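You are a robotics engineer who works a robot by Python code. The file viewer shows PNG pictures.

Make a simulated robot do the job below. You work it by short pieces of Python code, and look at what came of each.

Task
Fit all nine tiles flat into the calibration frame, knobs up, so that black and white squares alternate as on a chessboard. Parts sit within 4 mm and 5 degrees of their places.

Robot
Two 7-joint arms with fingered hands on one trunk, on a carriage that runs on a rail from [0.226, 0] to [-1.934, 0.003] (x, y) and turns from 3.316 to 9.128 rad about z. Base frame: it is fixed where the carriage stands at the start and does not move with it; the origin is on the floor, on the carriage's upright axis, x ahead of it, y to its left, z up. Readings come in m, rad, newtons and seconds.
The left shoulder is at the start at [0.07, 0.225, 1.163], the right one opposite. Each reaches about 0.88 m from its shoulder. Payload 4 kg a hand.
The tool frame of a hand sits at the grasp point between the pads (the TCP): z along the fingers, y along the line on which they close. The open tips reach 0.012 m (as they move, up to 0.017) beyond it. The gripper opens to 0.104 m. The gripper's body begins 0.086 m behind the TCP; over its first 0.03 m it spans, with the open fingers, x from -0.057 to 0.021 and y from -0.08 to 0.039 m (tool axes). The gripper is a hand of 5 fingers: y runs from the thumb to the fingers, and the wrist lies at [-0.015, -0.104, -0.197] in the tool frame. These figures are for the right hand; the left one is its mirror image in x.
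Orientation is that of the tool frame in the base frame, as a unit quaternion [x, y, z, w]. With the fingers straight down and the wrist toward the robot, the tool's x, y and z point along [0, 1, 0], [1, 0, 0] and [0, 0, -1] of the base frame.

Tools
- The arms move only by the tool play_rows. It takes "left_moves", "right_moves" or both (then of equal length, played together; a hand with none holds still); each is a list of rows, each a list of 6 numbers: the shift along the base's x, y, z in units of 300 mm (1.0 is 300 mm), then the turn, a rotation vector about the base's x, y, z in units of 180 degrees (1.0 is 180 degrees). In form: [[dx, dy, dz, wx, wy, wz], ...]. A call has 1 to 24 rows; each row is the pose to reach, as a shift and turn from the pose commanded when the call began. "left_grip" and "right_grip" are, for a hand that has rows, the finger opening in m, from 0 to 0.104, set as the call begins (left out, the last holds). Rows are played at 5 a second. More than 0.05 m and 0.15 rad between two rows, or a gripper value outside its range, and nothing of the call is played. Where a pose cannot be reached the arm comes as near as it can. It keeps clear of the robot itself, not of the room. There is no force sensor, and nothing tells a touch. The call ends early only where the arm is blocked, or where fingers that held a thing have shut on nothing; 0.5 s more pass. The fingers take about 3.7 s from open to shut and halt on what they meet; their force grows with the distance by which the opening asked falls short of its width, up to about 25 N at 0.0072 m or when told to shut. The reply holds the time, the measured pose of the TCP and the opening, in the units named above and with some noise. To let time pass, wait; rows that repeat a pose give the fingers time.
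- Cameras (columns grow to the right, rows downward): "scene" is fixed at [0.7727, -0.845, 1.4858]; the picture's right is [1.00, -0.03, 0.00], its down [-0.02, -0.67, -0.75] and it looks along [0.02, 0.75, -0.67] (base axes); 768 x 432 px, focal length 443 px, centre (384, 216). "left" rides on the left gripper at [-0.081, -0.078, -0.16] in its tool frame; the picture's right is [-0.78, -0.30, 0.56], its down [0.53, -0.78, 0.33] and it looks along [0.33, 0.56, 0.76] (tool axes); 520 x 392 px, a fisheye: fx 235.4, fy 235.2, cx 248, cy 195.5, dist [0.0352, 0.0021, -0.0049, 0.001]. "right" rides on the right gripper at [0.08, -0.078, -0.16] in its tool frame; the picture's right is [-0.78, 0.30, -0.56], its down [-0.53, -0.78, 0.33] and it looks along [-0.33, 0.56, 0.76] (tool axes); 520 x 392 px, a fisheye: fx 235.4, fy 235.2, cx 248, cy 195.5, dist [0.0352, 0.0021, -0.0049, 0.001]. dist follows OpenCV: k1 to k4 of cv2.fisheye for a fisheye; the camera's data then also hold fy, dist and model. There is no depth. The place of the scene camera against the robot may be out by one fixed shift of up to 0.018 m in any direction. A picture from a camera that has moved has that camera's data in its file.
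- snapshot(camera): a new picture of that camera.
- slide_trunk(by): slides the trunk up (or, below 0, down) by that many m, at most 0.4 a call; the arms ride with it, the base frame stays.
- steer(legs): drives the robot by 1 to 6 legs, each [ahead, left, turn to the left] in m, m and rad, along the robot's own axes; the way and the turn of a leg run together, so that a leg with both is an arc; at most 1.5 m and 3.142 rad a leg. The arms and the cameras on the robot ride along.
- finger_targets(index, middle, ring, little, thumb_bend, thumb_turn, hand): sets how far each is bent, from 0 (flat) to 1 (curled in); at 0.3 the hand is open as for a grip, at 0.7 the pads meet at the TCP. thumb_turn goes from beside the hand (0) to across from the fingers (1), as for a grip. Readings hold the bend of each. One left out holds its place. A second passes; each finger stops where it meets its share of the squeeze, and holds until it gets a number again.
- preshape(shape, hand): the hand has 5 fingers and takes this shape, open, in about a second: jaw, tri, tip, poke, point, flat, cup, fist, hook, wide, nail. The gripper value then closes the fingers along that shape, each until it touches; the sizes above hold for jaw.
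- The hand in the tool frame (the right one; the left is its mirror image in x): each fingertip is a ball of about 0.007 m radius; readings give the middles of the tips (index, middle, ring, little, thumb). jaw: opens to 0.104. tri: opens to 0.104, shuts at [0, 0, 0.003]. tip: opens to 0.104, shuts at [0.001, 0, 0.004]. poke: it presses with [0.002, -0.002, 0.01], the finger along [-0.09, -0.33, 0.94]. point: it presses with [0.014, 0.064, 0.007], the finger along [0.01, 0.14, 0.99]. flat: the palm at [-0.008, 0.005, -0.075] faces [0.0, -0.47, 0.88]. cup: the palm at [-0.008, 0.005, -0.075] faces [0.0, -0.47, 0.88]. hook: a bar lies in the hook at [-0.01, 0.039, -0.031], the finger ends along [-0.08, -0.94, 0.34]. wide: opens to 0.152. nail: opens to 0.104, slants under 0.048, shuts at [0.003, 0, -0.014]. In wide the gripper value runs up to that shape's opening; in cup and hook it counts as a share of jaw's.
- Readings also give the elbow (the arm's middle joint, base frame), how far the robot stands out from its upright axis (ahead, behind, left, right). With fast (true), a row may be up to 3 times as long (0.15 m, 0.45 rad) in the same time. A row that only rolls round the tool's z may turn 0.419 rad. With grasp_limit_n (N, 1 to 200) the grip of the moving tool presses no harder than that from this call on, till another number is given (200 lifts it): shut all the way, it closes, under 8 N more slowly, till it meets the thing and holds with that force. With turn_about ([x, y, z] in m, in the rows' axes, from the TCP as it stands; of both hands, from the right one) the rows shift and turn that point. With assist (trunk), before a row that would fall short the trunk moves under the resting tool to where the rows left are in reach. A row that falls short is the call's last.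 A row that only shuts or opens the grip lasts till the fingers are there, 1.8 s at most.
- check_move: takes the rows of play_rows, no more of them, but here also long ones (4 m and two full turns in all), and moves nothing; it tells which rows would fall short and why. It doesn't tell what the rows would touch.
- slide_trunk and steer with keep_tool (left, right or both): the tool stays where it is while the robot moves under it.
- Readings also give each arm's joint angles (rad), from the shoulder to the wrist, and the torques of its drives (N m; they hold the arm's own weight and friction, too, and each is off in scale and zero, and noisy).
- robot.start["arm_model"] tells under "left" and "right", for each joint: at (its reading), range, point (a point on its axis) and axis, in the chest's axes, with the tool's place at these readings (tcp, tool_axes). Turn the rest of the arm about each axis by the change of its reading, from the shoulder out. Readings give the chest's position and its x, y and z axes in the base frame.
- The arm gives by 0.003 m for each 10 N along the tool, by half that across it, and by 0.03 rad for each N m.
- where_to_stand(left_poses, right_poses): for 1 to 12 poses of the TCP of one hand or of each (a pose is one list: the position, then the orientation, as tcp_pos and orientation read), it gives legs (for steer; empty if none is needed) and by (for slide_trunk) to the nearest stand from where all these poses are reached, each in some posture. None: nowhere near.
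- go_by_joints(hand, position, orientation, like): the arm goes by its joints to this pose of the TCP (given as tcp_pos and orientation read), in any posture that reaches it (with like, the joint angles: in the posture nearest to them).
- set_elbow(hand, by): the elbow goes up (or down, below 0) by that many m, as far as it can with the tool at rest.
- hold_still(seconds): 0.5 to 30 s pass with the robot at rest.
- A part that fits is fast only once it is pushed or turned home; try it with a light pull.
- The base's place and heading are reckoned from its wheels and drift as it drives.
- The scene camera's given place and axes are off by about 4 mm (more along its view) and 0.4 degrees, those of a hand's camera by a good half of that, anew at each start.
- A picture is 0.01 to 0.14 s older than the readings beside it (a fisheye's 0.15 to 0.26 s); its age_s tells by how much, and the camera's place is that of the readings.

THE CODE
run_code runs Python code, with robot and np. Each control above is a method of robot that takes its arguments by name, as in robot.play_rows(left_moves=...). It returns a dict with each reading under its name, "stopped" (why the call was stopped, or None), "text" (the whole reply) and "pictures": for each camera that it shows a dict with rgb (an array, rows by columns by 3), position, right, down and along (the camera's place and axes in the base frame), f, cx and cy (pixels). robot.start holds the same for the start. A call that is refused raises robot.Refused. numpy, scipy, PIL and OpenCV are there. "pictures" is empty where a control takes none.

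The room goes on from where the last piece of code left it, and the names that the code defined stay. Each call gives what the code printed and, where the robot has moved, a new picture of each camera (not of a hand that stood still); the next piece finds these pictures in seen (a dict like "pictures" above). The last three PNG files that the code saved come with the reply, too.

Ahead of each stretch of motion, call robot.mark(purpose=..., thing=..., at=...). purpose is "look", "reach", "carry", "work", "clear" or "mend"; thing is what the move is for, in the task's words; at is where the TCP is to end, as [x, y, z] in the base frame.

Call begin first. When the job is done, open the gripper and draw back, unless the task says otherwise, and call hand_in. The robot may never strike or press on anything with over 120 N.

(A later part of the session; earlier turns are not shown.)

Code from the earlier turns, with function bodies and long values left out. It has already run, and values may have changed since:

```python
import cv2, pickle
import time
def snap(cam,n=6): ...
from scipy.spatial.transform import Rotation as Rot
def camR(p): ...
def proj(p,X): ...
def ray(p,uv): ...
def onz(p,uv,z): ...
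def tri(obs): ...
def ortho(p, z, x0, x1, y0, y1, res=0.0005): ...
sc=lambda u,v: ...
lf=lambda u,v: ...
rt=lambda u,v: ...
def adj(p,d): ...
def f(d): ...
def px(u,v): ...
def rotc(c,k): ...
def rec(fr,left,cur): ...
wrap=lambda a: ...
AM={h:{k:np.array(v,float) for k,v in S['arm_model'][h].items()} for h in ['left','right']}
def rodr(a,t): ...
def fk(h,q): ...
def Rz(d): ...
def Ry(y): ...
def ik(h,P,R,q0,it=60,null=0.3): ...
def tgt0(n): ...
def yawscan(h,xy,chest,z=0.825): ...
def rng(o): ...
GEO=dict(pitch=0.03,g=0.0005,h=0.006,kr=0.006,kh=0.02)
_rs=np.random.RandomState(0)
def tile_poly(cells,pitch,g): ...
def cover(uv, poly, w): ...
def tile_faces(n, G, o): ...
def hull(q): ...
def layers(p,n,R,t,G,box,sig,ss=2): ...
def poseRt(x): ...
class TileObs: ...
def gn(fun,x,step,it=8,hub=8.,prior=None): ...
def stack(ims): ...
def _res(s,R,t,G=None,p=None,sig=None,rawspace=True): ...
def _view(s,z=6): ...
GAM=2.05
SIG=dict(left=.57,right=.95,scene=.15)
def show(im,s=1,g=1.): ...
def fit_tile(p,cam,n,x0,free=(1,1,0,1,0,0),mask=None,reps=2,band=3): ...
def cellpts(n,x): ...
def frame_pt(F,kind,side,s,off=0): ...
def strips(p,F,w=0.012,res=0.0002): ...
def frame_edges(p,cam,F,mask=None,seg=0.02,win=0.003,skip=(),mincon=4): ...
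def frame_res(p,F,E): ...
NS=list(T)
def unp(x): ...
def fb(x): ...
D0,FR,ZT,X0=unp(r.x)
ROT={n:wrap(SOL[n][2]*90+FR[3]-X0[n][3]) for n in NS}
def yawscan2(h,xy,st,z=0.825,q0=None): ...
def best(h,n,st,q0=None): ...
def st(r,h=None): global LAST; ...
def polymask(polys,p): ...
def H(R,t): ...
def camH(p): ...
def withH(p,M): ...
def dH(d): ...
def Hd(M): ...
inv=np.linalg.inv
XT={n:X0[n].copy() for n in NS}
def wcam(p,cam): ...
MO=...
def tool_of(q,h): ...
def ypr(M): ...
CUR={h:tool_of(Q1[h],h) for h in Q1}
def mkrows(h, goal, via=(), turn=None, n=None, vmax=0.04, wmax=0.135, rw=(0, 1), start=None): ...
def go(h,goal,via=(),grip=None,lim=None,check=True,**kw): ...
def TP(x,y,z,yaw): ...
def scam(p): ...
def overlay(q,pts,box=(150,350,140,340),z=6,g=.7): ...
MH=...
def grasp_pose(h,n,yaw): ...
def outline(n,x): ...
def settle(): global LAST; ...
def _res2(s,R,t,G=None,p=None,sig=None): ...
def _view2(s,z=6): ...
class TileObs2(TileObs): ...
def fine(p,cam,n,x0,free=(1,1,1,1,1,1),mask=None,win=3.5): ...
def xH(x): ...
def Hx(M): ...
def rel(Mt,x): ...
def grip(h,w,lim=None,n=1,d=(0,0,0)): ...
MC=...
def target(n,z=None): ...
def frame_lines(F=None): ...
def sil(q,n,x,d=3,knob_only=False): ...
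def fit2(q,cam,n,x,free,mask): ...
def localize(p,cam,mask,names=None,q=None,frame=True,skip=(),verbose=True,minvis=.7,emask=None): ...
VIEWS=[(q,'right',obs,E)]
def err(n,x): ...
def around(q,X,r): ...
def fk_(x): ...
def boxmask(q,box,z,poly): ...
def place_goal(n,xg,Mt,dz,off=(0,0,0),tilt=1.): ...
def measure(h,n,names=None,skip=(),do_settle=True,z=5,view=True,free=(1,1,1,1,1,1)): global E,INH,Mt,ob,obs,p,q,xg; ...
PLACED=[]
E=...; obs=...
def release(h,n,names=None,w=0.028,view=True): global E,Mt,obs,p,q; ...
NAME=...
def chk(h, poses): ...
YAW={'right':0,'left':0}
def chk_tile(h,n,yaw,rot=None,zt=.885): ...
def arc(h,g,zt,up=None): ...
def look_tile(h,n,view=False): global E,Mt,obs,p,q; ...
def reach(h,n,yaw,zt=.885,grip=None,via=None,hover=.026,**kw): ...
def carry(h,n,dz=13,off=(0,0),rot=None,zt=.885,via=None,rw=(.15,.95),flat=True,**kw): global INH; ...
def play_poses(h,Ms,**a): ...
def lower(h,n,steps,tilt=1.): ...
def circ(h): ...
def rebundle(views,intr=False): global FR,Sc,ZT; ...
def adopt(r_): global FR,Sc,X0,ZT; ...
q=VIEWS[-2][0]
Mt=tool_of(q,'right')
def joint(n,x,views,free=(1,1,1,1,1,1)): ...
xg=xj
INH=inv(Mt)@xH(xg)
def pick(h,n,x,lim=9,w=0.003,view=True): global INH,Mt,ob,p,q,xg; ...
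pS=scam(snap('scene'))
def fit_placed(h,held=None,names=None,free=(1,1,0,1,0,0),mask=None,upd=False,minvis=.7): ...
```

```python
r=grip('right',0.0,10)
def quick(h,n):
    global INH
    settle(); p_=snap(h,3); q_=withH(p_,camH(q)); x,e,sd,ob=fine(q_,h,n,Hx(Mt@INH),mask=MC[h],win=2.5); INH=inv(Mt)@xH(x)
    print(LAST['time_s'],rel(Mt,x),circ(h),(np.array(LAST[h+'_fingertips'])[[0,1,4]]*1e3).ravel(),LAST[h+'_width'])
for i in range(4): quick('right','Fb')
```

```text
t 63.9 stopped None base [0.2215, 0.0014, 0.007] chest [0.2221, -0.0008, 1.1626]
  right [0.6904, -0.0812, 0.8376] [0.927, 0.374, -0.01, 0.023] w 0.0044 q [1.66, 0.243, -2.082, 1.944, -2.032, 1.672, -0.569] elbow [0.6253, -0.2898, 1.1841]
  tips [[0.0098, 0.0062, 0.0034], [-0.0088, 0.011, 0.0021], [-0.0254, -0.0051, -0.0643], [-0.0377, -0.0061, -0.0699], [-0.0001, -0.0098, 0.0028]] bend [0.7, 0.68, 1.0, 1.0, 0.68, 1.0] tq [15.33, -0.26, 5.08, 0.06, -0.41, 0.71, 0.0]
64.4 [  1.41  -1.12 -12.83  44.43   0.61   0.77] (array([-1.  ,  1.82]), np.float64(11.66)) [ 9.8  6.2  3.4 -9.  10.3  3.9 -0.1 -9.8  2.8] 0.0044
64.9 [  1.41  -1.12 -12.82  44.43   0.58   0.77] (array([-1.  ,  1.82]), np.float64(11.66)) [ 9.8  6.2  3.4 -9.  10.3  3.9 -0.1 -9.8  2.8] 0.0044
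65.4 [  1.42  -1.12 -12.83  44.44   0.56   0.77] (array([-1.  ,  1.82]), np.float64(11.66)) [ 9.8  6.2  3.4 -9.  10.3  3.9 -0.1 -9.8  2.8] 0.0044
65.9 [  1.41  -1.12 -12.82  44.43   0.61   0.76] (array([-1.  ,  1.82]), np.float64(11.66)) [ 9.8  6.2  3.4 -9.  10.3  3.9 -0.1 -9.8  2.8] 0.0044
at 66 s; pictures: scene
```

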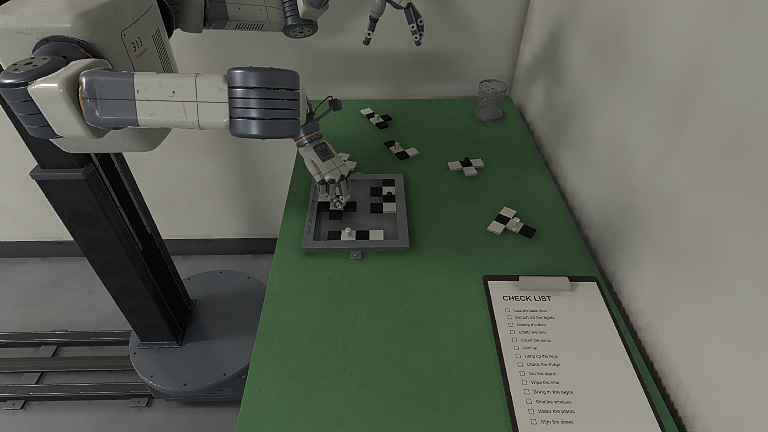

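```python
measure('right','Fb',do_settle=False,view=False)
lower('right','Fb',[(8.6,-.1,-.5,0)])
measure('right','Fb',view=False)
```

```text
right tiles [] shift mm [ 1.1 -0.3  1.5] rot mrad [ 3.2  0.2 -0.6]
   edges ['i0 n8 -0.17', 'i1 n9 0.00', 'i2 n1 -0.00', 'i3 n1 0.01', 'o0 n16 0.06', 'o1 n10 0.02', 'o2 n11 -0.04', 'o3 n4 0.02']
tool [  0.6929  -0.0826   0.8381 -45.9252  -2.7507   0.1221]
in hand [  1.41  -1.12 -12.82  44.42   0.59   0.78] 1.38 ERR [ 0.14 -2.02  9.8  -1.24 -1.78  0.24]
t 66.6 stopped None base [0.2215, 0.0014, 0.007] chest [0.222, -0.0008, 1.1626]
  right [0.6902, -0.0787, 0.8367] [0.922, 0.387, -0.003, 0.009] w 0.0044 q [1.66, 0.262, -2.084, 1.963, -2.056, 1.641, -0.576] elbow [0.6253, -0.2946, 1.1861]
  tips [[0.0098, 0.0062, 0.0034], [-0.009, 0.0103, 0.0039], [-0.0254, -0.004, -0.0643], [-0.0377, -0.0061, -0.0699], [-0.0001, -0.0098, 0.0028]] bend [0.7, 0.68, 1.0, 1.0, 0.68, 1.0] tq [15.33, 0.57, 5.49, -0.24, -0.43, 0.57, -0.01]
right tiles [] shift mm [ 0.5 -0.   0.5] rot mrad [0.6 3.3 0.4]
   edges ['i0 n8 -0.17', 'i1 n9 -0.08', 'i2 n1 0.08', 'i3 n1 0.10', 'o0 n16 0.04', 'o1 n10 0.04', 'o2 n12 -0.00', 'o3 n4 -0.00']
tool [  0.6929  -0.0807   0.8368 -44.4754  -1.0649   0.1418]
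in hand [  1.4   -1.1  -12.84  44.33   0.84   1.09] 1.48 ERR [0.18 0.24 8.43 0.12 0.3  0.33]
at 67 s; pictures: scene
```

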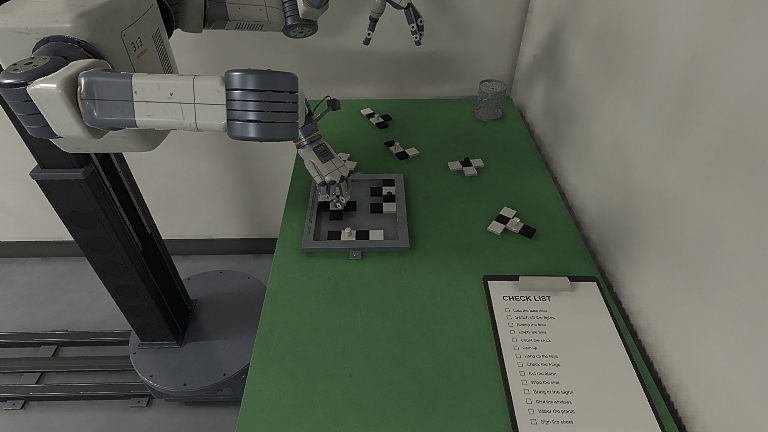

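```python
def shift(h,n,steps,**a):
    # pure translations; steps: (dz,dx,dy) of the tile from its place, mm
    d=err(n,xg); Ms=[]
    for s in steps: M=Mt.copy(); M[:3,3]+=np.array([s[1]-d[0],s[2]-d[1],s[0]-d[2]])*1e-3; Ms.append(M)
    play_poses(h,Ms,**a)
shift('right','Fb',[(7,-.15,.1),(4,-.15,.1),(1,-.2,.4)])
measure('right','Fb'); fit_placed('right','Fb')
```

```text
t 68.0 stopped None base [0.2216, 0.0014, 0.007] chest [0.2222, -0.0008, 1.1626]
  right [0.6894, -0.0793, 0.8305] [0.922, 0.387, -0.004, 0.008] w 0.0045 q [1.649, 0.26, -2.093, 1.96, -2.068, 1.635, -0.569] elbow [0.6258, -0.2937, 1.1784]
  tips [[0.0098, 0.0062, 0.0034], [-0.009, 0.0103, 0.0039], [-0.0254, -0.004, -0.0643], [-0.0377, -0.0061, -0.0699], [-0.0001, -0.0098, 0.0028]] bend [0.7, 0.67, 1.0, 1.0, 0.68, 1.0] tq [14.58, -0.37, 4.82, 0.94, -0.28, 0.53, -0.01]
right tiles [] shift mm [ 0.1 -1.5  1.5] rot mrad [2.5 1.1 0.5]
   edges ['i0 n9 -0.25', 'i1 n9 0.00', 'i2 n1 0.13', 'i3 n1 0.13', 'o0 n16 0.02', 'o1 n10 -0.02', 'o2 n12 0.03', 'o3 n4 -0.03']
tool [  0.692   -0.0816   0.8303 -44.485   -1.0586  -0.0112]
in hand [  1.54  -1.03 -12.9   44.16   1.13   1.67] 2.06 ERR [-0.6  -0.71  1.82 -0.06  0.92  0.39]
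  placed U [ 0.34 -0.35  0.   -0.11  0.    0.  ] 1.9 vis 1.0
  placed S [-0.57  0.36  0.    0.14  0.    0.  ] 1.71 vis 1.0
at 69 s; pictures: scene, right, v38.png
```

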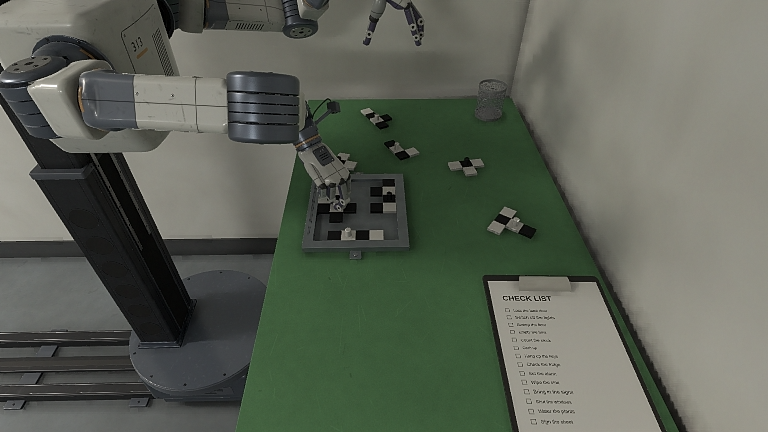

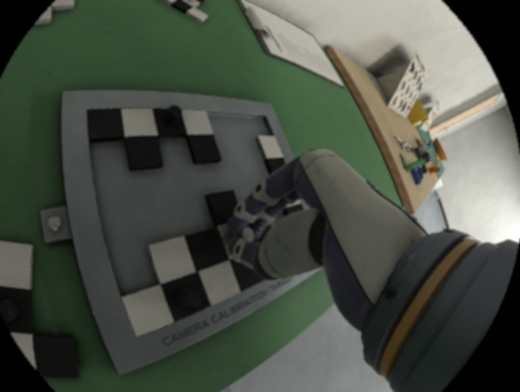

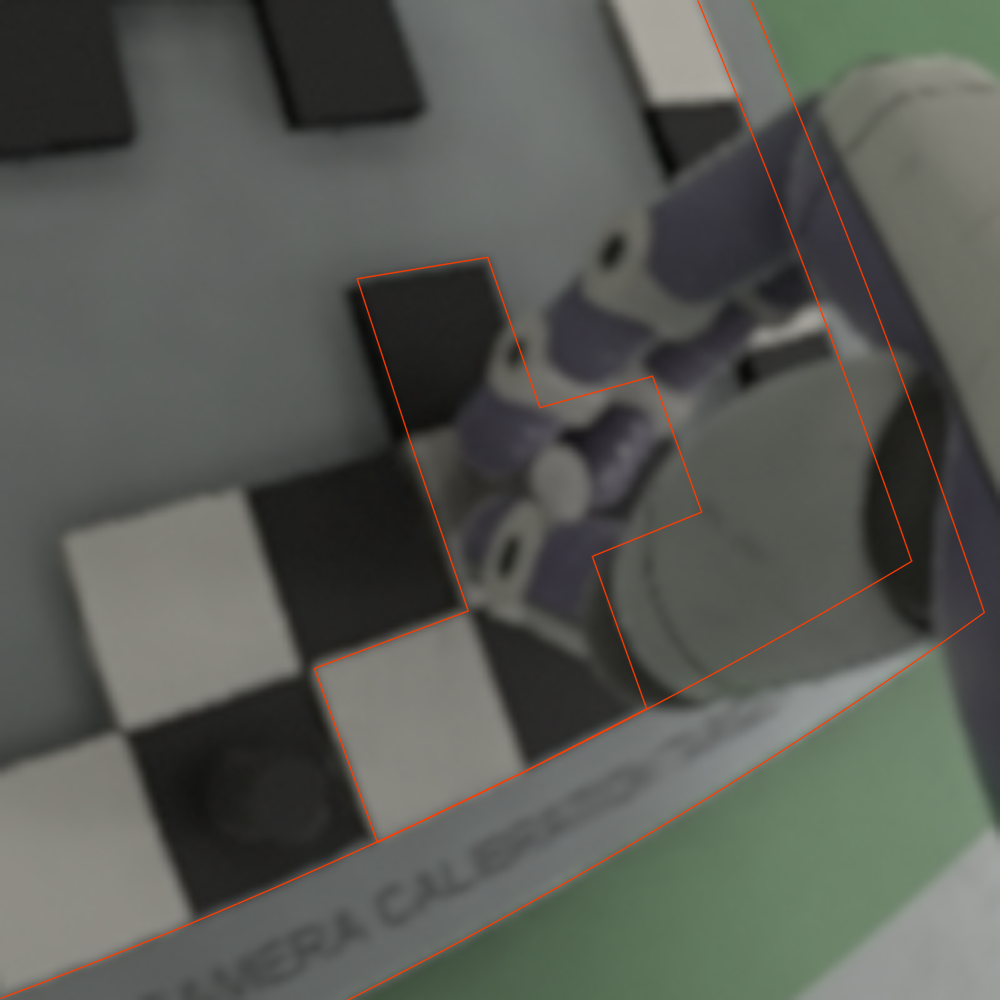

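```python
shift('right','Fb',[(0.3,-.5,.8)])
measure('right','Fb',view=False)
d=err('Fb',xg)
if d[0]<.3 and d[1]>0: release('right','Fb'); fit_placed('right',minvis=.5)
```

```text
t 69.1 stopped None base [0.2215, 0.0014, 0.007] chest [0.222, -0.0008, 1.1626]
  right [0.6898, -0.0787, 0.8285] [0.923, 0.386, -0.004, 0.009] w 0.0037 q [1.646, 0.257, -2.093, 1.955, -2.068, 1.634, -0.569] elbow [0.6244, -0.2949, 1.1796]
  tips [[0.0095, 0.0044, 0.0039], [-0.0088, 0.0105, 0.0044], [-0.0254, -0.004, -0.0643], [-0.0366, -0.0048, -0.0714], [-0.0001, -0.0098, 0.0028]] bend [0.7, 0.68, 1.0, 1.0, 0.68, 1.0] tq [14.93, -1.07, 4.9, 0.25, -0.35, 0.63, -0.01]
right tiles [] shift mm [-0.4  0.4  0.7] rot mrad [0.7 1.6 1.1]
   edges ['i0 n9 -0.28', 'i1 n9 -0.08', 'i2 n1 0.19', 'i3 n1 0.13', 'o0 n16 0.03', 'o1 n10 0.04', 'o2 n12 0.00', 'o3 n4 -0.05']
tool [  0.6924  -0.0807   0.8294 -44.5442  -1.1251   0.0509]
in hand [  0.75  -0.85 -12.22  43.92   2.1    2.43] 2.37 ERR [-0.55  0.88  1.58 -0.36  2.08  0.31]
t 71.2 stopped None base [0.2215, 0.0014, 0.007] chest [0.222, -0.0008, 1.1626]
  right [0.6898, -0.0786, 0.8287] [0.922, 0.386, -0.004, 0.009] w 0.0297 q [1.646, 0.257, -2.093, 1.955, -2.07, 1.634, -0.569] elbow [0.6244, -0.2949, 1.1796]
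  tips [[0.009, 0.021, 0.0033], [-0.0084, 0.0209, 0.0044], [-0.025, -0.007, -0.0544], [-0.0369, -0.0076, -0.063], [-0.0001, -0.022, 0.0034]] bend [0.59, 0.59, 0.95, 0.97, 0.59, 1.0] tq [15.22, -0.06, 4.82, 0.22, -0.44, 0.62, 0.02]
right tiles [] shift mm [-0.6  0.3  0.6] rot mrad [0.9 0.8 1.4]
   edges ['i0 n9 -0.26', 'i1 n9 -0.03', 'i2 n1 0.03', 'i3 n1 0.11', 'o0 n16 0.08', 'o1 n10 0.04', 'o2 n9 -0.01', 'o3 n4 -0.08']
released [-0.43 -0.18  0.63 -0.46  0.8  -0.47] 2.798474135879048
  placed U [ 0.33 -0.36  0.   -0.07  0.    0.  ] 2.0 vis 1.0
  placed S [-0.61  0.42  0.    0.03  0.    0.  ] 3.31 vis 1.0
  placed Fb [-0.43 -0.65  0.   -0.49  0.    0.  ] 3.37 vis 0.6
at 71 s; pictures: scene, right, v39.png
```

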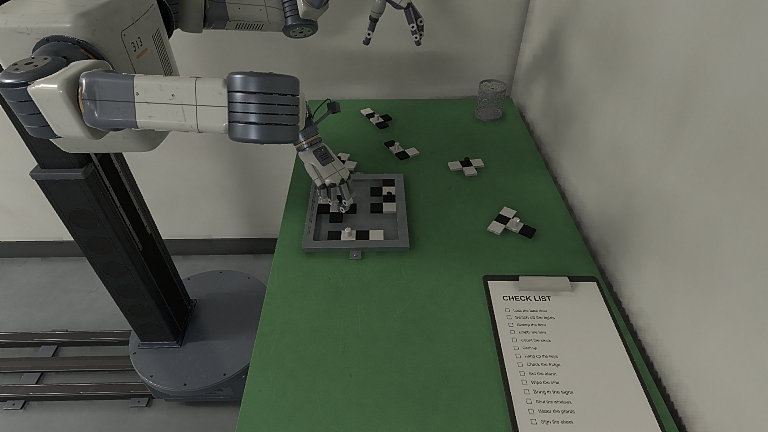

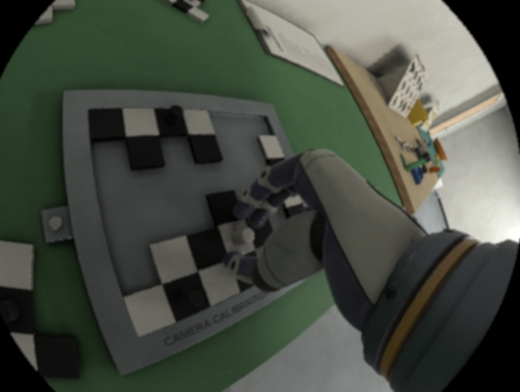

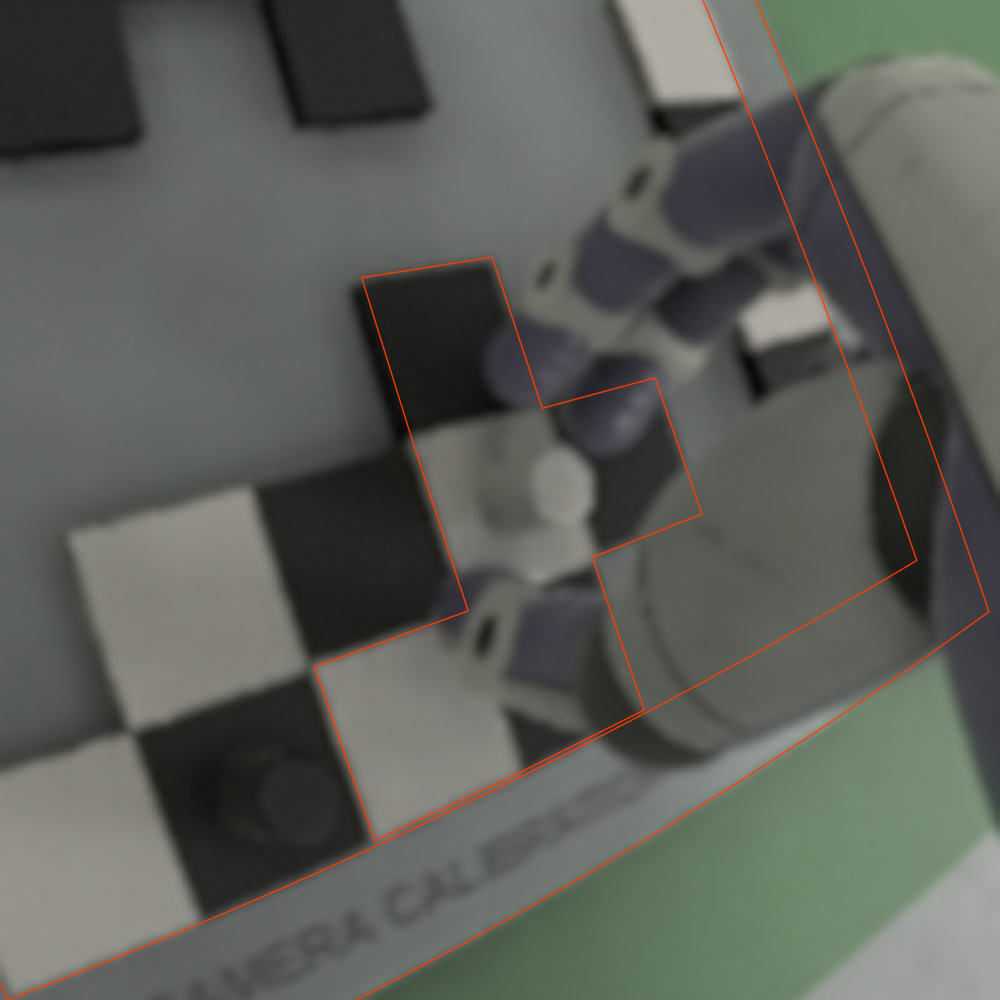

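```python
KG=[0.0]   # inset of the fixed square's free sides
def board_groups(p,poses,G,F):
    # list of paint groups, back to front; each a list of (class, world polygon)
    o=p['position']; zt=F[2]; low=[]; tops=[]; hi=[]; knobs=[]; Rf=Rz(F[3]); W=lambda P:np.asarray(P,float)@Rf.T+F[:3]
    a,b,w=F[4:7]; of=Rf.T@(o-F[:3]); C=np.array([[a,-b],[a,b],[-a,b],[-a,-b]]); Co=C+np.sign(C)*w
    for k in range(4):
        A,B=C[k],C[(k+1)%4]; Ao,Bo=Co[k],Co[(k+1)%4]; d=(B-A)/np.linalg.norm(B-A); nn=np.array([-d[1],d[0]])
        for s in range(8):
            u0,u1=s/8,(s+1)/8; P_,Q_=A+(B-A)*u0,A+(B-A)*u1
            tops.append(('rim',W([[*P_,0],[*Q_,0],[*(Ao+(Bo-Ao)*u1),0],[*(Ao+(Bo-Ao)*u0),0]])))
            if nn@(of[:2]-A)>0: low.append((-9,'rs',W([[*P_,0],[*P_,-G['h']],[*Q_,-G['h']],[*Q_,0],[*(Q_-nn*.002),0],[*(P_-nn*.002),0]])))
    x0,y0=.06+KG[0],.075+KG[0]; Kq=[[x0,y0],[a,y0],[a,b],[x0,b]]
    tops.append(('Bt',W([[*k,0] for k in Kq]))); low.append((-8,'Bs',W([[*k,z] for k in Kq for z in (0,-G['h'])])))
    for n,x in poses.items():
        R,t=poseRt(x); up=n in getattr(board_groups,'held',()); tp=[]; sdh=[]; kb=[]
        for lab,X,ty in tile_faces(n,G,R.T@(o-t)):
            Xw=X@R.T+t; c='k' if ty==2 else lab[:2]
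            if ty==0:
                low.append((-np.linalg.norm(Xw.mean(0)[:2]-o[:2]),c,Xw))
                if up and max(Xw[0,2],Xw[3,2])>zt:
                    Y=Xw.copy()
                    for i,j in ((1,0),(2,3)): Y[i]=Y[j]+(Y[i]-Y[j])*np.clip((Y[j,2]-zt)/G['h'],0,1)
                    sdh.append([(c,Y)])
            elif ty==1: (tp if up else tops).append((c,Xw))
            else: kb.append([(c,Xw)])
        if up: hi+=sdh+[tp]
        knobs+=kb
    low.sort(key=lambda s:s[0])
    return [[(c,X)] for _,c,X in low]+[tops]+hi+knobs
BC=['bg','Wt','Bt','Ws','Bs','k','rim','rs']
def cover2(U,V,poly,w):
    i0,i1=np.searchsorted(U,[poly[:,0].min()-w,poly[:,0].max()+w]); j0,j1=np.searchsorted(V,[poly[:,1].min()-w,poly[:,1].max()+w])
    if i1<=i0 or j1<=j0: return None
    poly=hull(poly); e=np.roll(poly,-1,0)-poly; sg=1 if np.sum(poly[:,0]*e[:,1]-poly[:,1]*e[:,0])>0 else -1
    u=U[None,i0:i1]; v=V[j0:j1,None]; c=np.ones((j1-j0,i1-i0),np.float32)
    for p_,d in zip(poly,e):
        n=np.hypot(*d)
        if n>1e-6: np.minimum(c,(sg*d[0]*(v-p_[1])/(n*w)+.5).astype(np.float32)-(sg*d[1]*(u-p_[0])/(n*w)).astype(np.float32),out=c)
    return (slice(j0,j1),slice(i0,i1)),np.maximum(c,0)
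def board_layers(p,poses,G,F,box,sig,ss=2):
    u0,u1,v0,v1=box; U=u0-.5+(np.arange((u1-u0)*ss)+.5)/ss; V=v0-.5+(np.arange((v1-v0)*ss)+.5)/ss
    L=np.zeros((len(BC),len(V),len(U)),np.float32); L[0]=1; gs=board_groups(p,poses,G,F)
    Qp=proj(p,np.vstack([X for g_ in gs for c,X in g_])); k=0
    for g_ in gs:
        cs=[]
        for c,X in g_:
            r=cover2(U,V,Qp[k:k+len(X)],1/ss); k+=len(X)
            if r is not None: cs.append((BC.index(c),*r))
        if not cs: continue
        if len(cs)==1: i,sl,c=cs[0]; L[(slice(None),)+sl]*=1-c; L[(i,)+sl]+=c
        else:
            tot=np.zeros(L.shape[1:],np.float32)
            for i,sl,c in cs: tot[sl]+=c
            L*=1-np.minimum(tot,1); nm=1/np.maximum(tot,1)
            for i,sl,c in cs: L[(i,)+sl]+=c*nm[sl]
    return np.stack([cv2.resize(cv2.GaussianBlur(c,(0,0),sig*ss),(u1-u0,v1-v0),interpolation=cv2.INTER_AREA) for c in L],-1)
class Board:
    def __init__(s,p,cam,poses,focus,mask,win=2.5,band=5):
        s.p=p; s.sig=SIG[cam]; s.gam=1.3 if cam=='scene' else GAM; s.win=win
        m=np.zeros(p['rgb'].shape[:2],bool)
        for n in focus: m|=sil(p,n,poses[n],band)
        for n in poses: m&=~sil(p,n,poses[n],2,knob_only=True)
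        ins=np.zeros(m.shape,np.uint8); Fo=FR.copy(); Fo[6]-=.005; cv2.fillPoly(ins,[proj(p,frame_lines(Fo)[1][0]).round().astype(np.int32)],1)
        m&=ins>0
        if mask is not None: m&=mask
        vs,us=np.nonzero(m); Hh,W=m.shape; s.box=b=(max(0,us.min()-4),min(W,us.max()+5),max(0,vs.min()-4),min(Hh,vs.max()+5))
        s.m=m[b[2]:b[3],b[0]:b[1]]; s.raw=p['rgb'][b[2]:b[3],b[0]:b[1]].astype(float); s.im=(128*(s.raw/128)**s.gam).astype(np.float32)
        s.wt=(((cv2.GaussianBlur(s.raw.mean(2),(0,0),.7)+15)/128)**(1-s.gam)/s.gam).astype(np.float32)
        A=board_layers(p,poses,GEO,FR,b,s.sig); s.e=s.m&(cv2.dilate((A.max(2)<.9).astype(np.uint8),np.ones((3,3),np.uint8))>0); s.co=None
    def res(s,poses,G=None,F=None,p=None):
        A=board_layers(p or s.p,poses,G or GEO,FR if F is None else F,s.box,s.sig); K=len(BC)
        w2=s.wt**2*s.m; bl=lambda a:cv2.GaussianBlur(a,(0,0),s.win,borderType=cv2.BORDER_CONSTANT)[s.e]
        N=int(s.e.sum()); M=np.zeros((N,K,K)); b=np.zeros((N,K,3)); Ac=[np.ascontiguousarray(A[...,i]) for i in range(K)]
        for i in range(K):
            if i==5: continue
            aw=Ac[i]*w2
            for j in range(i,K):
                if j!=5: M[:,i,j]=M[:,j,i]=bl(aw*Ac[j])
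            b[:,i]=bl(aw[...,None]*s.im)
        if s.co is None:
            cg=np.zeros((K,3))
            for i in (0,1,2,6):
                mm=s.m&(A[...,i]>.93); cg[i]=np.median(s.im[mm],0) if mm.sum()>3 else np.nan
            if np.isnan(cg[1,0]): cg[1]=100
            if np.isnan(cg[2,0]): cg[2]=cg[1]*.03
            if np.isnan(cg[6,0]): cg[6]=cg[1]*.4
            if np.isnan(cg[0,0]): cg[0]=cg[6]*.3
            cg[3]=cg[1]*.3; cg[4]=cg[2]*.4; cg[7]=cg[6]*.25; s.co=cg
        lam=np.array([1e-2,1e-4,3e-2,1e-2,2e-1,1,1e-4,2e-2])
        co=np.linalg.solve(M+np.diag(lam),b+lam[:,None]*s.co); s.fit=np.einsum('nk,nkc->nc',A[s.e],co)
        return ((s.fit-s.im[s.e])*s.wt[s.e][:,None]).ravel()
    view=_view2
def bfit(n,views,poses,free=(1,1,0,1,0,0),held=None,prior=None):
    board_groups.held=[held] if held else []; x=np.array(poses[n],float)
    for rep in range(2):
        P_=dict(poses); P_[n]=x; bs=[(Board(qq,cam,P_,[n],m),w) for qq,cam,m,w in views]
        def f(x): P_[n]=x; return np.concatenate([b.res(P_)*w for b,w in bs])
        x,e,sd=gn(f,x,np.array([5e-5,5e-5,1e-4,.06,.1,.1])*free,it=6,hub=4,prior=prior)
    return x,e,sd,bs[0][0]
def visible(q,n,x,mk):
    uv=proj(q,cellpts(n,x)); Hh,W=mk.shape; ok=(uv[:,0]>6)&(uv[:,0]<W-7)&(uv[:,1]>6)&(uv[:,1]<Hh-7)
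    return np.mean([o and mk[int(v),int(u)] for o,(u,v) in zip(ok,uv)])
def setXT(n,dx,dy,da): XT[n]=target(n)+[dx*1e-3,dy*1e-3,0,da,0,0]
setXT('U',.33,-.35,-.1); setXT('S',-.58,.4,.1); setXT('Fb',-.43,-.5,-.4); setXT('I',-.7,-.5,-.4)
t0=time.time(); poses={n:XT[n] for n in PLACED}; V=[]
for n in ['Fb','S','U','Fb']:
    x,e,sd,b=bfit(n,[(q,'right',MH['right'],1)],poses); poses[n]=x; print(n,err(n,x),round(e,2),time.time()-t0); V.append(b.view(4))
show(stack(V[1:]))
b=Board(q,'right',poses,['Fb','S','U'],MH['right']); ns=['Fb','S','U']
def f(x):
    P_=dict(poses)
    for i,n in enumerate(ns): P_[n]=poses[n]+[x[3*i],x[3*i+1],0,x[3*i+2],0,0]
    F=FR.copy(); F[4]=x[10]; F[5]=x[11]; return b.res(P_,dict(GEO,g=x[9],h=x[12]),F)
x,e,sd=gn(f,np.r_[np.zeros(9),GEO['g'],FR[4],FR[5],GEO['h']],[5e-5,5e-5,.06]*3+[3e-5,5e-5,5e-5,1e-4],it=6,hub=4); print(x[:9].reshape(3,3)*[1e3,1e3,1],x[9:]*1e3,sd[9:]*1e3,e)
```

```text
Fb [-0.42 -0.59  0.   -0.37  0.    0.  ] 1.59 0.4057738780975342
S [-0.54  0.36  0.    0.27  0.    0.  ] 1.83 1.13450026512146
U [ 0.31 -0.37  0.   -0.06  0.    0.  ] 1.69 1.613264799118042
Fb [-0.42 -0.6   0.   -0.37  0.    0.  ] 1.58 1.8585014343261719
[[-0.0287 -0.0315 -0.0361]
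 [-0.0044  0.0063 -0.006 ]
 [ 0.0442 -0.0055  0.0034]] [  0.4942  90.7862 105.483    7.2562] [0.015  0.0499 0.1001 0.1018] 1.71439535922726
at 71 s; pictures: v40.png
```

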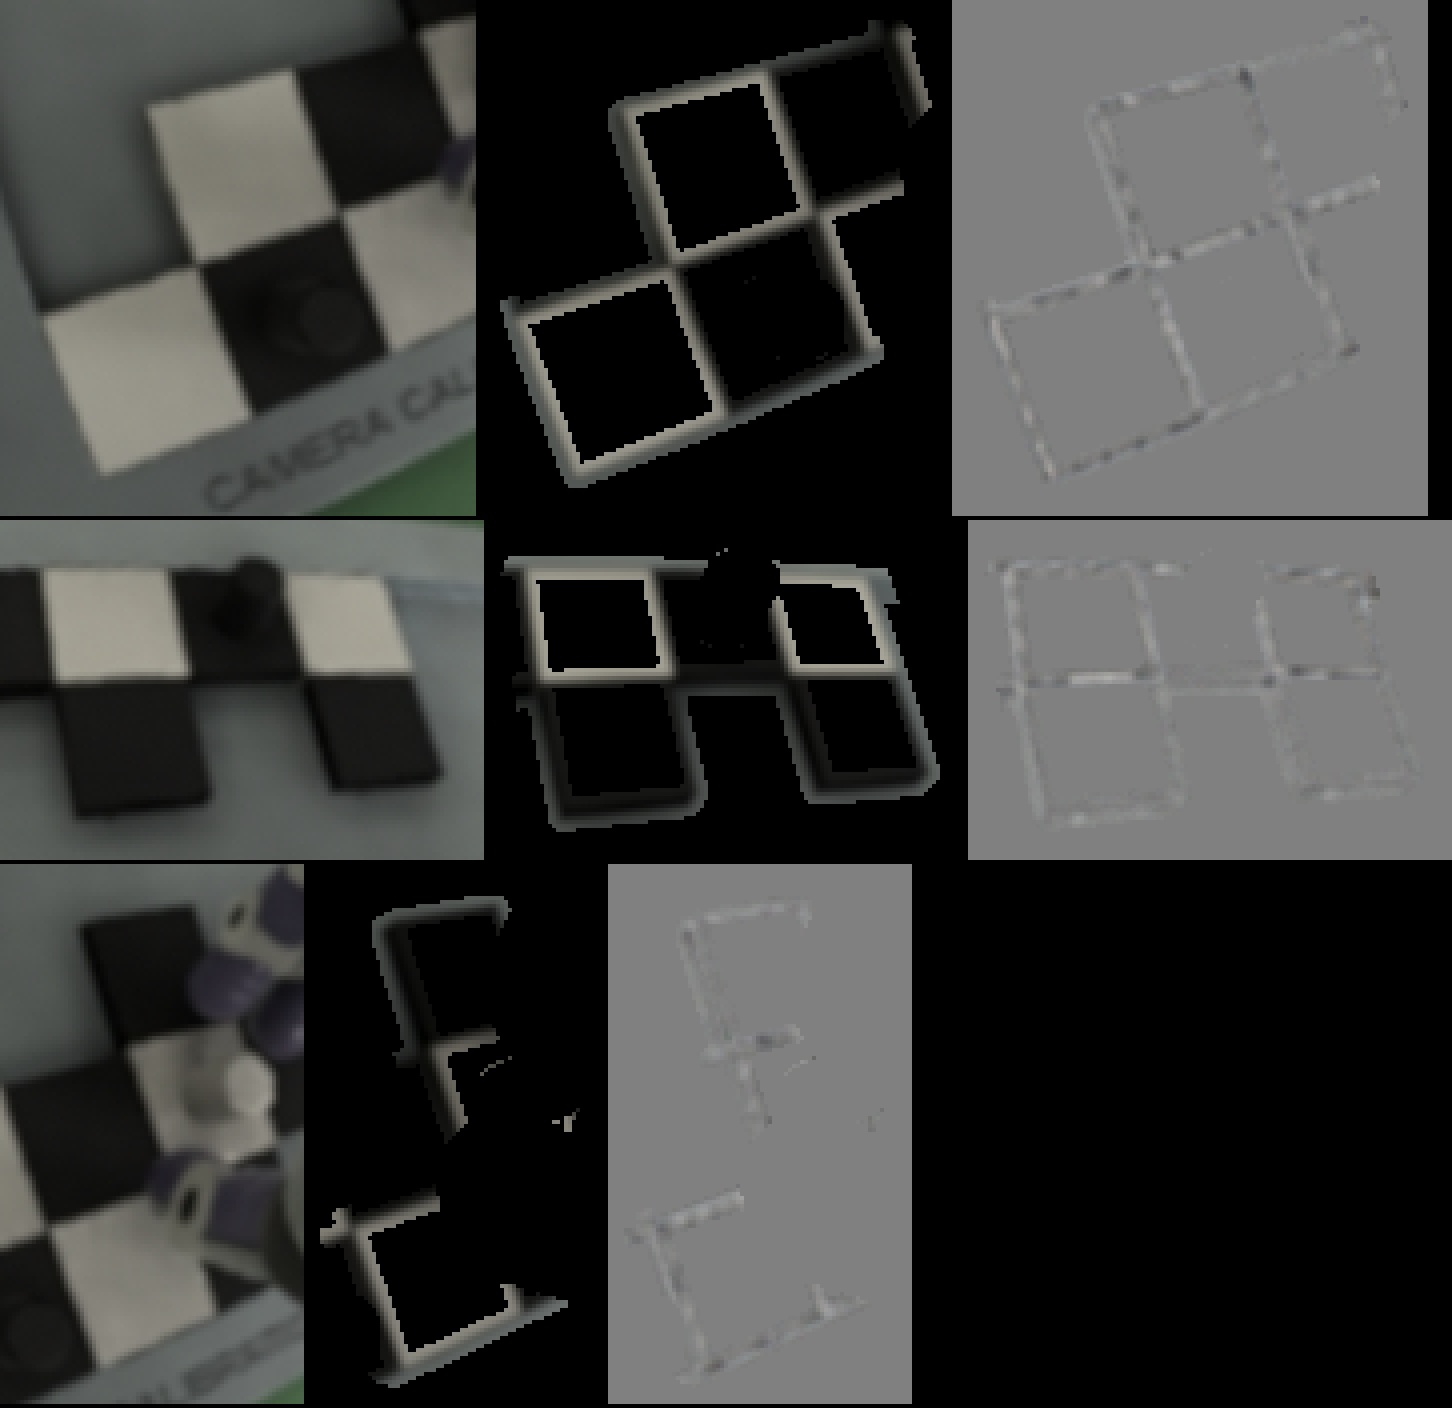

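```python
for n in poses: XT[n]=poses[n]
def table(h,n,st):
    a=yawscan2(h,XT[n][:2],st); b=yawscan2(h,target(n)[:2],st); o=''
    for rot in {ROT[n],ROT[n]-360*np.sign(ROT[n])}:
        if abs(rot)>215: continue
        d=int(round(rot/10)*10); o+=' | rot %d: '%rot+' '.join('%d:%.2f/%.2f'%(y,a[y],b[y+d]) for y in sorted(a) if y+d in b and min(a[y],b[y+d])>.08)
    return o
for stn in [(0.222,1.162,-45),(0.222,1.162,-52),(0.222,1.20,-48)]:
    print(stn)
    for n in ['T5','L','Y','Fa','T4']: print(' ',n,table('left',n,stn))
def pose7(M): return [float(v) for v in np.r_[M[:3,3],Rot.from_matrix(M[:3,:3]).as_quat()]]
print(robot.where_to_stand(left_poses=[pose7(TP(*XT['T5'][:2],.824,-15)),pose7(TP(*target('T5')[:2],.83,22))])['text'])
```

```text
(0.222, 1.162, -45)
  T5  | rot 37: 
  L  | rot -208: -30:0.46/0.14 -20:0.41/0.18 -10:0.37/0.20 0:0.34/0.22 10:0.33/0.24 20:0.33/0.27 30:0.34/0.30 40:0.37/0.35 50:0.40/0.40 60:0.41/0.46 70:0.33/0.54 80:0.26/0.64 90:0.21/0.74 100:0.12/0.86 | rot 151: -210:0.16/0.55 -200:0.21/0.51 -190:0.25/0.49 -180:0.30/0.47 -170:0.36/0.47 -160:0.43/0.40 -150:0.51/0.29 -140:0.58/0.20 -130:0.54/0.14 -120:0.52/0.12 -110:0.53/0.15 -100:0.56/0.17 -90:0.60/0.19 -80:0.63/0.11
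  Y  | rot -118: -140:0.42/0.09 -130:0.44/0.09 -120:0.48/0.10 -110:0.45/0.11 -100:0.38/0.13 -90:0.33/0.14 -80:0.28/0.17 -70:0.23/0.19 -60:0.20/0.23 -50:0.18/0.27 -40:0.19/0.33 -30:0.22/0.40 -20:0.32/0.39 -10:0.39/0.36 0:0.39/0.33 10:0.34/0.32 20:0.20/0.34
  Fa  | rot 106: -260:0.25/0.54 -250:0.30/0.63 -240:0.32/0.74 -230:0.35/0.69 -220:0.38/0.62 -210:0.44/0.55 -200:0.48/0.49 -190:0.50/0.43 -180:0.51/0.37 -170:0.51/0.33 -160:0.50/0.29 -150:0.47/0.27 -140:0.44/0.25 -130:0.42/0.26 -120:0.40/0.27 -110:0.36/0.19 -100:0.31/0.10 -70:0.16/0.12 -60:0.10/0.14
  T4  | rot 169:  | rot -190: -70:0.76/0.13 -60:0.87/0.23 -50:0.97/0.24 -40:1.05/0.25 -30:1.09/0.26 -20:1.04/0.27 -10:1.00/0.28 0:0.98/0.30 10:0.83/0.33 20:0.69/0.38 30:0.56/0.44 40:0.45/0.53 50:0.35/0.64 60:0.27/0.68 70:0.21/0.63 80:0.17/0.56 90:0.15/0.50 100:0.14/0.44
(0.222, 1.162, -52)
  T5  | rot 37: -70:0.17/0.09 -60:0.38/0.11 -50:0.52/0.13
  L  | rot -208: -40:0.44/0.08 -30:0.38/0.19 -20:0.37/0.20 -10:0.36/0.21 0:0.33/0.23 10:0.31/0.25 20:0.30/0.27 30:0.31/0.30 40:0.33/0.34 50:0.36/0.40 60:0.41/0.48 70:0.44/0.57 80:0.33/0.69 90:0.22/0.83 100:0.11/0.80 | rot 151: -210:0.12/0.48 -200:0.22/0.44 -190:0.32/0.41 -180:0.37/0.39 -170:0.41/0.39 -160:0.46/0.40 -150:0.52/0.31 -140:0.58/0.21 -130:0.54/0.13 -120:0.50/0.10 -110:0.50/0.11 -100:0.50/0.13 -90:0.45/0.15
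  Y  | rot -118: -140:0.37/0.21 -130:0.39/0.22 -120:0.35/0.24 -110:0.29/0.25 -100:0.24/0.28 -90:0.19/0.30 -80:0.14/0.35 -70:0.10/0.41 -20:0.11/0.46 -10:0.27/0.44 0:0.36/0.43 10:0.39/0.40 20:0.28/0.34 30:0.16/0.29
  Fa  | rot 106: -260:0.19/0.58 -250:0.24/0.72 -240:0.28/0.67 -230:0.33/0.61 -220:0.37/0.55 -210:0.40/0.48 -200:0.43/0.42 -190:0.45/0.36 -180:0.46/0.31 -170:0.47/0.26 -160:0.47/0.22 -150:0.45/0.20 -140:0.44/0.18 -130:0.42/0.18 -120:0.39/0.19 -110:0.35/0.22 -100:0.31/0.13 -60:0.11/0.09
  T4  | rot 169:  | rot -190: -70:0.32/0.10 -60:0.33/0.10 -50:0.49/0.10 -40:0.78/0.11 -30:0.83/0.12 -20:0.82/0.14 -10:0.84/0.16 0:0.87/0.19 10:0.91/0.22 20:0.93/0.27 30:0.82/0.33 40:0.66/0.40 50:0.52/0.42 60:0.40/0.38 70:0.31/0.35 80:0.24/0.34 90:0.19/0.35 100:0.17/0.39
(0.222, 1.2, -48)
  T5  | rot 37: 
  L  | rot -208: -30:0.51/0.14 -20:0.36/0.23 -10:0.20/0.24 | rot 151: -210:0.12/0.58 -200:0.22/0.54 -190:0.31/0.51 -180:0.41/0.50 -170:0.47/0.50 -160:0.54/0.47 -150:0.56/0.34 -140:0.50/0.23 -130:0.45/0.13 -100:0.42/0.10 -90:0.42/0.14 -80:0.44/0.12
  Y  | rot -118: -80:0.22/0.10 -70:0.18/0.12 -60:0.15/0.16 -50:0.14/0.20 -40:0.15/0.26 -30:0.19/0.32 -20:0.32/0.37 -10:0.46/0.41 0:0.49/0.46 10:0.30/0.48 20:0.14/0.42
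  Fa  | rot 106: -260:0.19/0.61 -250:0.20/0.72 -240:0.23/0.77 -230:0.27/0.71 -220:0.32/0.64 -210:0.39/0.58 -200:0.51/0.52 -190:0.53/0.46 -180:0.54/0.40 -170:0.55/0.36 -160:0.54/0.32 -150:0.53/0.30 -140:0.51/0.29 -130:0.48/0.29 -120:0.45/0.30 -110:0.41/0.25 -100:0.37/0.12
  T4  | rot 169:  | rot -190: -70:0.72/0.14 -60:0.83/0.24 -50:0.93/0.28 -40:0.91/0.28 -30:0.85/0.29 -20:0.86/0.30 -10:0.92/0.31 0:1.01/0.34 10:0.92/0.37 20:0.78/0.43 30:0.64/0.51 40:0.52/0.61 50:0.41/0.75 60:0.32/0.71 70:0.25/0.65 80:0.20/0.59 90:0.17/0.53 100:0.15/0.47
legs: [[0.0, 0.0, -1.047]]
by: -0.1
at 71 s; pictures: scene
```

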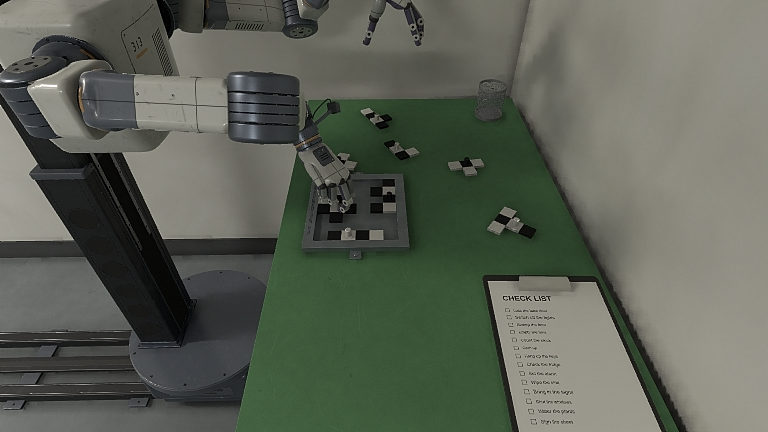

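```python
def manifold(h,xy,yaw,st,z=0.825,seeds=None):
    # walk along the elbow's self-motion; returns (margin,q,elbow) within the limits, in the wrist branch now in use
    Rc=Rz(st[2]); c=np.array([st[0],0,st[1]]); P=Rc.T@(np.r_[xy,z]-c); R=Rc.T@Ry(yaw); lo,hi=AM[h]['range'].T
    def solve(q,n):
        for i in range(n):
            p_,r_,J,pt=fk(h,q); e=np.r_[P-p_,.3*Rot.from_matrix(R@r_.T).as_rotvec()]; J=J.copy(); J[3:]*=.3
            if np.linalg.norm(e)<1e-4: break
            dq=J.T@np.linalg.solve(J@J.T+1e-5*np.eye(6),e); q=q+dq*min(1,.3/np.abs(dq).max()); q[3]=max(q[3],.1)
        return q,np.linalg.norm(e),J,pt
    for s in range(12):
        q,e,J,pt=solve(AM[h]['at']+(_rs.randn(7)*.7 if s else 0),80); q=(q+np.pi)%(2*np.pi)-np.pi
        if e<1e-3 and q[5]*AM[h]['at'][5]>0 and abs(q[1])<np.pi/2: break
    else: return []
    out=[]; nv=None
    for k in range(110):
        v=np.linalg.svd(J)[2][-1]; v=v if nv is None or v@nv>0 else -v; nv=v
        q,e,J,pt=solve(q+v*.12,6); w=(q+np.pi)%(2*np.pi)-np.pi; mg=np.min(np.minimum(w-lo,hi-w))
        if mg>0 and e<1e-3: out.append((mg,w,Rc@pt[3]+c))
    return out
def mbest(*a,**k):
    o=[v for v in manifold(*a,**k) if v[2][2]>.98]
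    if not o: return '-'
    b=max(o,key=lambda v:v[0]); zs=[v[2][2] for v in o]; return '%.2f q4 %.2f ez %.2f-%.2f'%(b[0],b[1][3],min(zs),max(zs))
for stn in [(0.222,1.162,-45),(0.222,1.162,-52),(0.222,1.11,-48)]:
    print(stn)
    for y in (-70,-55,-40,-25,-10,5): print('  ',y,mbest('left',XT['T5'][:2],y,stn),'|',mbest('left',target('T5')[:2],y+37,stn,z=.835))
```

```text
(0.222, 1.162, -45)
   -70 - | 0.15 q4 2.36 ez 0.98-1.22
   -55 0.52 q4 0.56 ez 1.02-1.15 | 0.18 q4 2.34 ez 0.99-1.24
   -40 0.72 q4 0.76 ez 0.99-1.17 | 0.22 q4 2.29 ez 0.99-1.26
   -25 0.82 q4 0.85 ez 0.98-1.19 | 0.29 q4 2.22 ez 1.06-1.27
   -10 0.84 q4 0.87 ez 0.98-1.19 | 0.22 q4 2.13 ez 1.09-1.28
   5 0.79 q4 0.82 ez 0.98-1.18 | 0.09 q4 2.04 ez 1.11-1.19
(0.222, 1.162, -52)
   -70 0.43 q4 0.47 ez 1.03-1.13 | 0.08 q4 2.44 ez 0.99-1.20
   -55 0.72 q4 0.75 ez 0.99-1.17 | 0.09 q4 2.42 ez 0.99-1.21
   -40 0.88 q4 0.91 ez 0.99-1.20 | 0.14 q4 2.38 ez 0.98-1.23
   -25 0.96 q4 1.00 ez 0.98-1.21 | 0.20 q4 2.31 ez 1.06-1.25
   -10 0.99 q4 1.02 ez 0.98-1.21 | 0.19 q4 2.23 ez 1.09-1.26
   5 0.95 q4 0.99 ez 0.98-1.20 | 0.05 q4 2.14 ez 1.10-1.14
(0.222, 1.11, -48)
   -70 0.43 q4 0.47 ez 1.01-1.11 | 0.05 q4 2.46 ez 0.98-1.19
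   -55 0.72 q4 0.75 ez 0.98-1.15 | 0.07 q4 2.44 ez 0.99-1.21
   -40 0.87 q4 0.91 ez 0.98-1.17 | 0.12 q4 2.39 ez 1.00-1.24
   -25 0.96 q4 0.99 ez 0.98-1.18 | 0.19 q4 2.32 ez 1.06-1.25
   -10 0.98 q4 1.01 ez 0.98-1.19 | 0.21 q4 2.23 ez 1.09-1.26
   5 0.91 q4 0.97 ez 0.99-1.18 | 0.06 q4 2.14 ez 1.10-1.26
at 71 s; pictures: none, as the robot has not moved
```

```python
g=TP(0.70,-0.25,0.97,-35); A=CUR['right'][:3,3]
robot.mark(purpose='clear',thing=NAME['Fb'],at=[0.70,-0.25,0.97])
go('right',g,via=[A+[0,0,.06],A+[0,0,.12]],rw=(.15,1))
pR=snap('right'); pLa=snap('left'); pS=scam(snap('scene'))
robot.mark(purpose='reach',thing=NAME['T5'],at=[0.78,-0.283,1.097])
r=robot.steer(legs=[[0,0,-0.757]]); st(r)
if not r['stopped']:
    r=robot.preshape(shape='tri',hand='left'); st(r,'left')
```

```text
9 rows t 73.4 stopped None base [0.2216, 0.0014, 0.007] chest [0.222, -0.0011, 1.1626]
  right [0.6972, -0.2464, 0.9668] [0.887, 0.462, 0.001, -0.001] w 0.0297 q [2.035, 0.937, -2.093, 2.286, -2.066, 1.525, -1.159] elbow [0.4917, -0.4882, 1.2538]
  tips [[0.009, 0.021, 0.0033], [-0.0084, 0.0209, 0.0044], [-0.025, -0.007, -0.0544], [-0.0364, -0.0082, -0.0628], [-0.0001, -0.022, 0.0034]] bend [0.59, 0.59, 0.95, 0.96, 0.59, 1.0] tq [11.64, -4.38, 5.42, -1.27, -0.76, 0.33, 0.02]
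t 76.0 stopped None base [0.2231, -0.0011, -0.753] chest [0.2224, -0.0005, 1.1626]
  left [0.7775, -0.2876, 1.0959] [0.917, 0.398, -0.001, 0.0] w 0.1034 q [1.258, 0.532, -0.712, 1.773, 0.81, -1.878, 0.756] elbow [0.7474, 0.036, 1.0861]
  right [0.399, -0.5053, 0.9676] [0.995, 0.101, 0.002, 0.001] w 0.0297 q [2.035, 0.934, -2.093, 2.286, -2.066, 1.527, -1.155] elbow [0.0839, -0.5412, 1.2494]
t 76.9 stopped None base [0.2231, -0.0011, -0.753] chest [0.222, -0.0007, 1.1626]
  left [0.777, -0.288, 1.096] [0.917, 0.398, -0.001, 0.0] w 0.1018 q [1.258, 0.532, -0.712, 1.773, 0.81, -1.878, 0.756] elbow [0.7481, 0.0365, 1.0868]
  tips [[-0.0084, 0.0586, 0.0029], [0.0092, 0.0592, 0.0035], [0.0245, -0.008, -0.0501], [0.0368, -0.0088, -0.0541], [-0.0004, -0.0589, 0.0017]] bend [0.31, 0.3, 0.92, 0.91, 0.3, 0.97] tq [26.04, -0.46, 8.21, -0.52, -0.49, 0.23, -0.03]
at 77 s; pictures: scene, right, left
```

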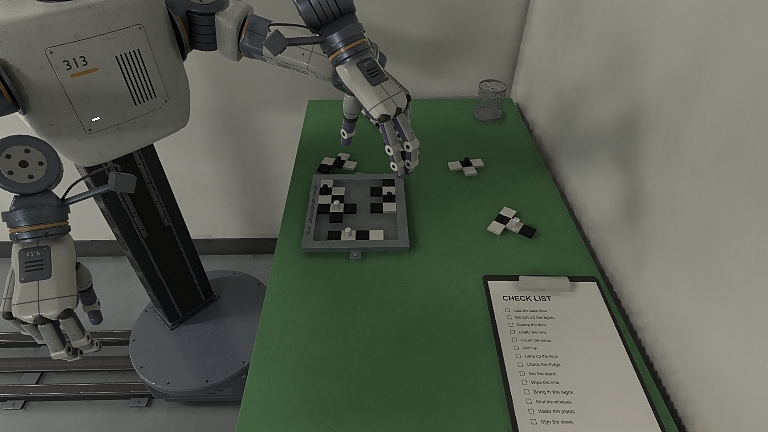

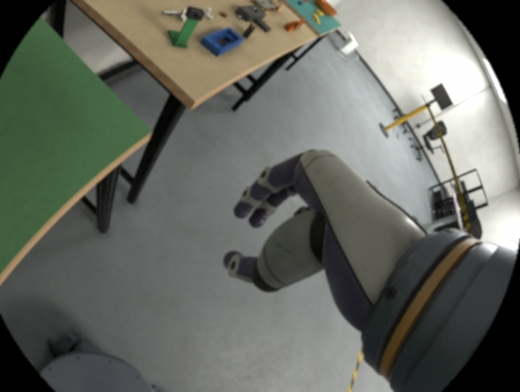

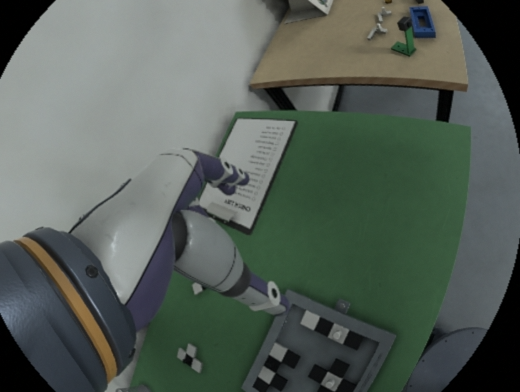

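```python
def loose(): return [m for m in NS if m not in PLACED]
qR,o_,E_=localize(pR,'right',MH['right'],loose()); VIEWS.append((qR,'right',o_,E_))
qLa,o_,E_=localize(pLa,'left',MO['left'],loose())
p=snap('left'); q,obs,E=localize(p,'left',MO['left'],loose()); q,obs,E=localize(p,'left',MO['left'],loose(),q=q)
CUR['left']=tool_of(q,'left'); YAW['left']=-43; print(ypr(CUR['left']),ypr(tool_of(wcam(p,'left'),'left')))
for n in PLACED:
    poses={m:XT[m] for m in PLACED}
    for nm,qq,cam,mk in [('R',qR,'right',MH['right']),('La',qLa,'left',MO['left']),('L',q,'left',MO['left'])]:
        if visible(qq,n,XT[n],mk)>.7: x,e,sd,b=bfit(n,[(qq,cam,mk,1)],poses); print(n,nm,err(n,x),round(e,2))
for y in (-45,-35,-25,-15): print('T5',y,chk_tile('left','T5',y)[:300])
```

```text
right tiles [('T5', 2.8, 0.06)] shift mm [-0.9  1.7 -0.2] rot mrad [ 2.7 -2.   1.7]
   edges ['i0 n7 -0.11', 'i2 n8 -0.20', 'i3 n5 -0.07', 'o0 n14 0.01', 'o2 n11 0.14', 'o3 n10 -0.06']
left tiles [('L', 2.1, 0.07), ('T4', 3.4, 0.12), ('Fa', 3.0, 0.07), ('T5', 3.1, 0.07)] shift mm [-0.6  1.  -0.2] rot mrad [-2.9 -0.2 -0.4]
   edges ['i0 n3 -0.21', 'i1 n9 0.07', 'i2 n2 0.22', 'i3 n1 0.07', 'o0 n16 0.03', 'o1 n10 -0.01', 'o2 n4 0.09', 'o3 n3 -0.07']
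left tiles [('T4', 2.4, 0.08)] shift mm [-0.1  1.8 -0.2] rot mrad [-1.2  2.1 -1.8]
   edges ['i0 n4 0.03', 'i2 n5 -0.08', 'i3 n4 -0.28', 'o0 n11 -0.03', 'o2 n6 0.04', 'o3 n8 0.08']
left tiles [('T4', 2.5, 0.06)] shift mm [-0.1  0.3  0.2] rot mrad [-0.8 -0.2 -0. ]
   edges ['i0 n4 0.03', 'i2 n5 -0.08', 'i3 n4 -0.28', 'o0 n11 -0.03', 'o2 n6 0.05', 'o3 n8 0.07']
[  0.7787  -0.2858   1.0971 -43.1313   0.0485   0.1841] [  0.7793  -0.2874   1.0973 -43.0258   0.1603   0.0785]
U R [ 0.18 -0.16  0.   -0.01  0.    0.  ] 1.81
U La [ 0.25 -0.32  0.   -0.09  0.    0.  ] 2.3
U L [ 0.34  0.39  0.   -0.18  0.    0.  ] 1.93
I R [-0.59 -0.54  0.   -0.02  0.    0.  ] 1.73
I L [-0.76 -0.01  0.   -0.09  0.    0.  ] 2.51
S R [-0.58  0.47  0.    0.07  0.    0.  ] 1.98
S La [-0.53  0.26  0.    0.26  0.    0.  ] 2.41
Fb R [-0.5  -0.38  0.   -0.4   0.    0.  ] 1.67
Fb La [-0.63 -0.62  0.   -0.53  0.    0.  ] 2.38
T5 -45 every row is in reach
T5 -35 every row is in reach
T5 -25 every row is in reach
T5 -15 every row is in reach
at 77 s; pictures: scene
```

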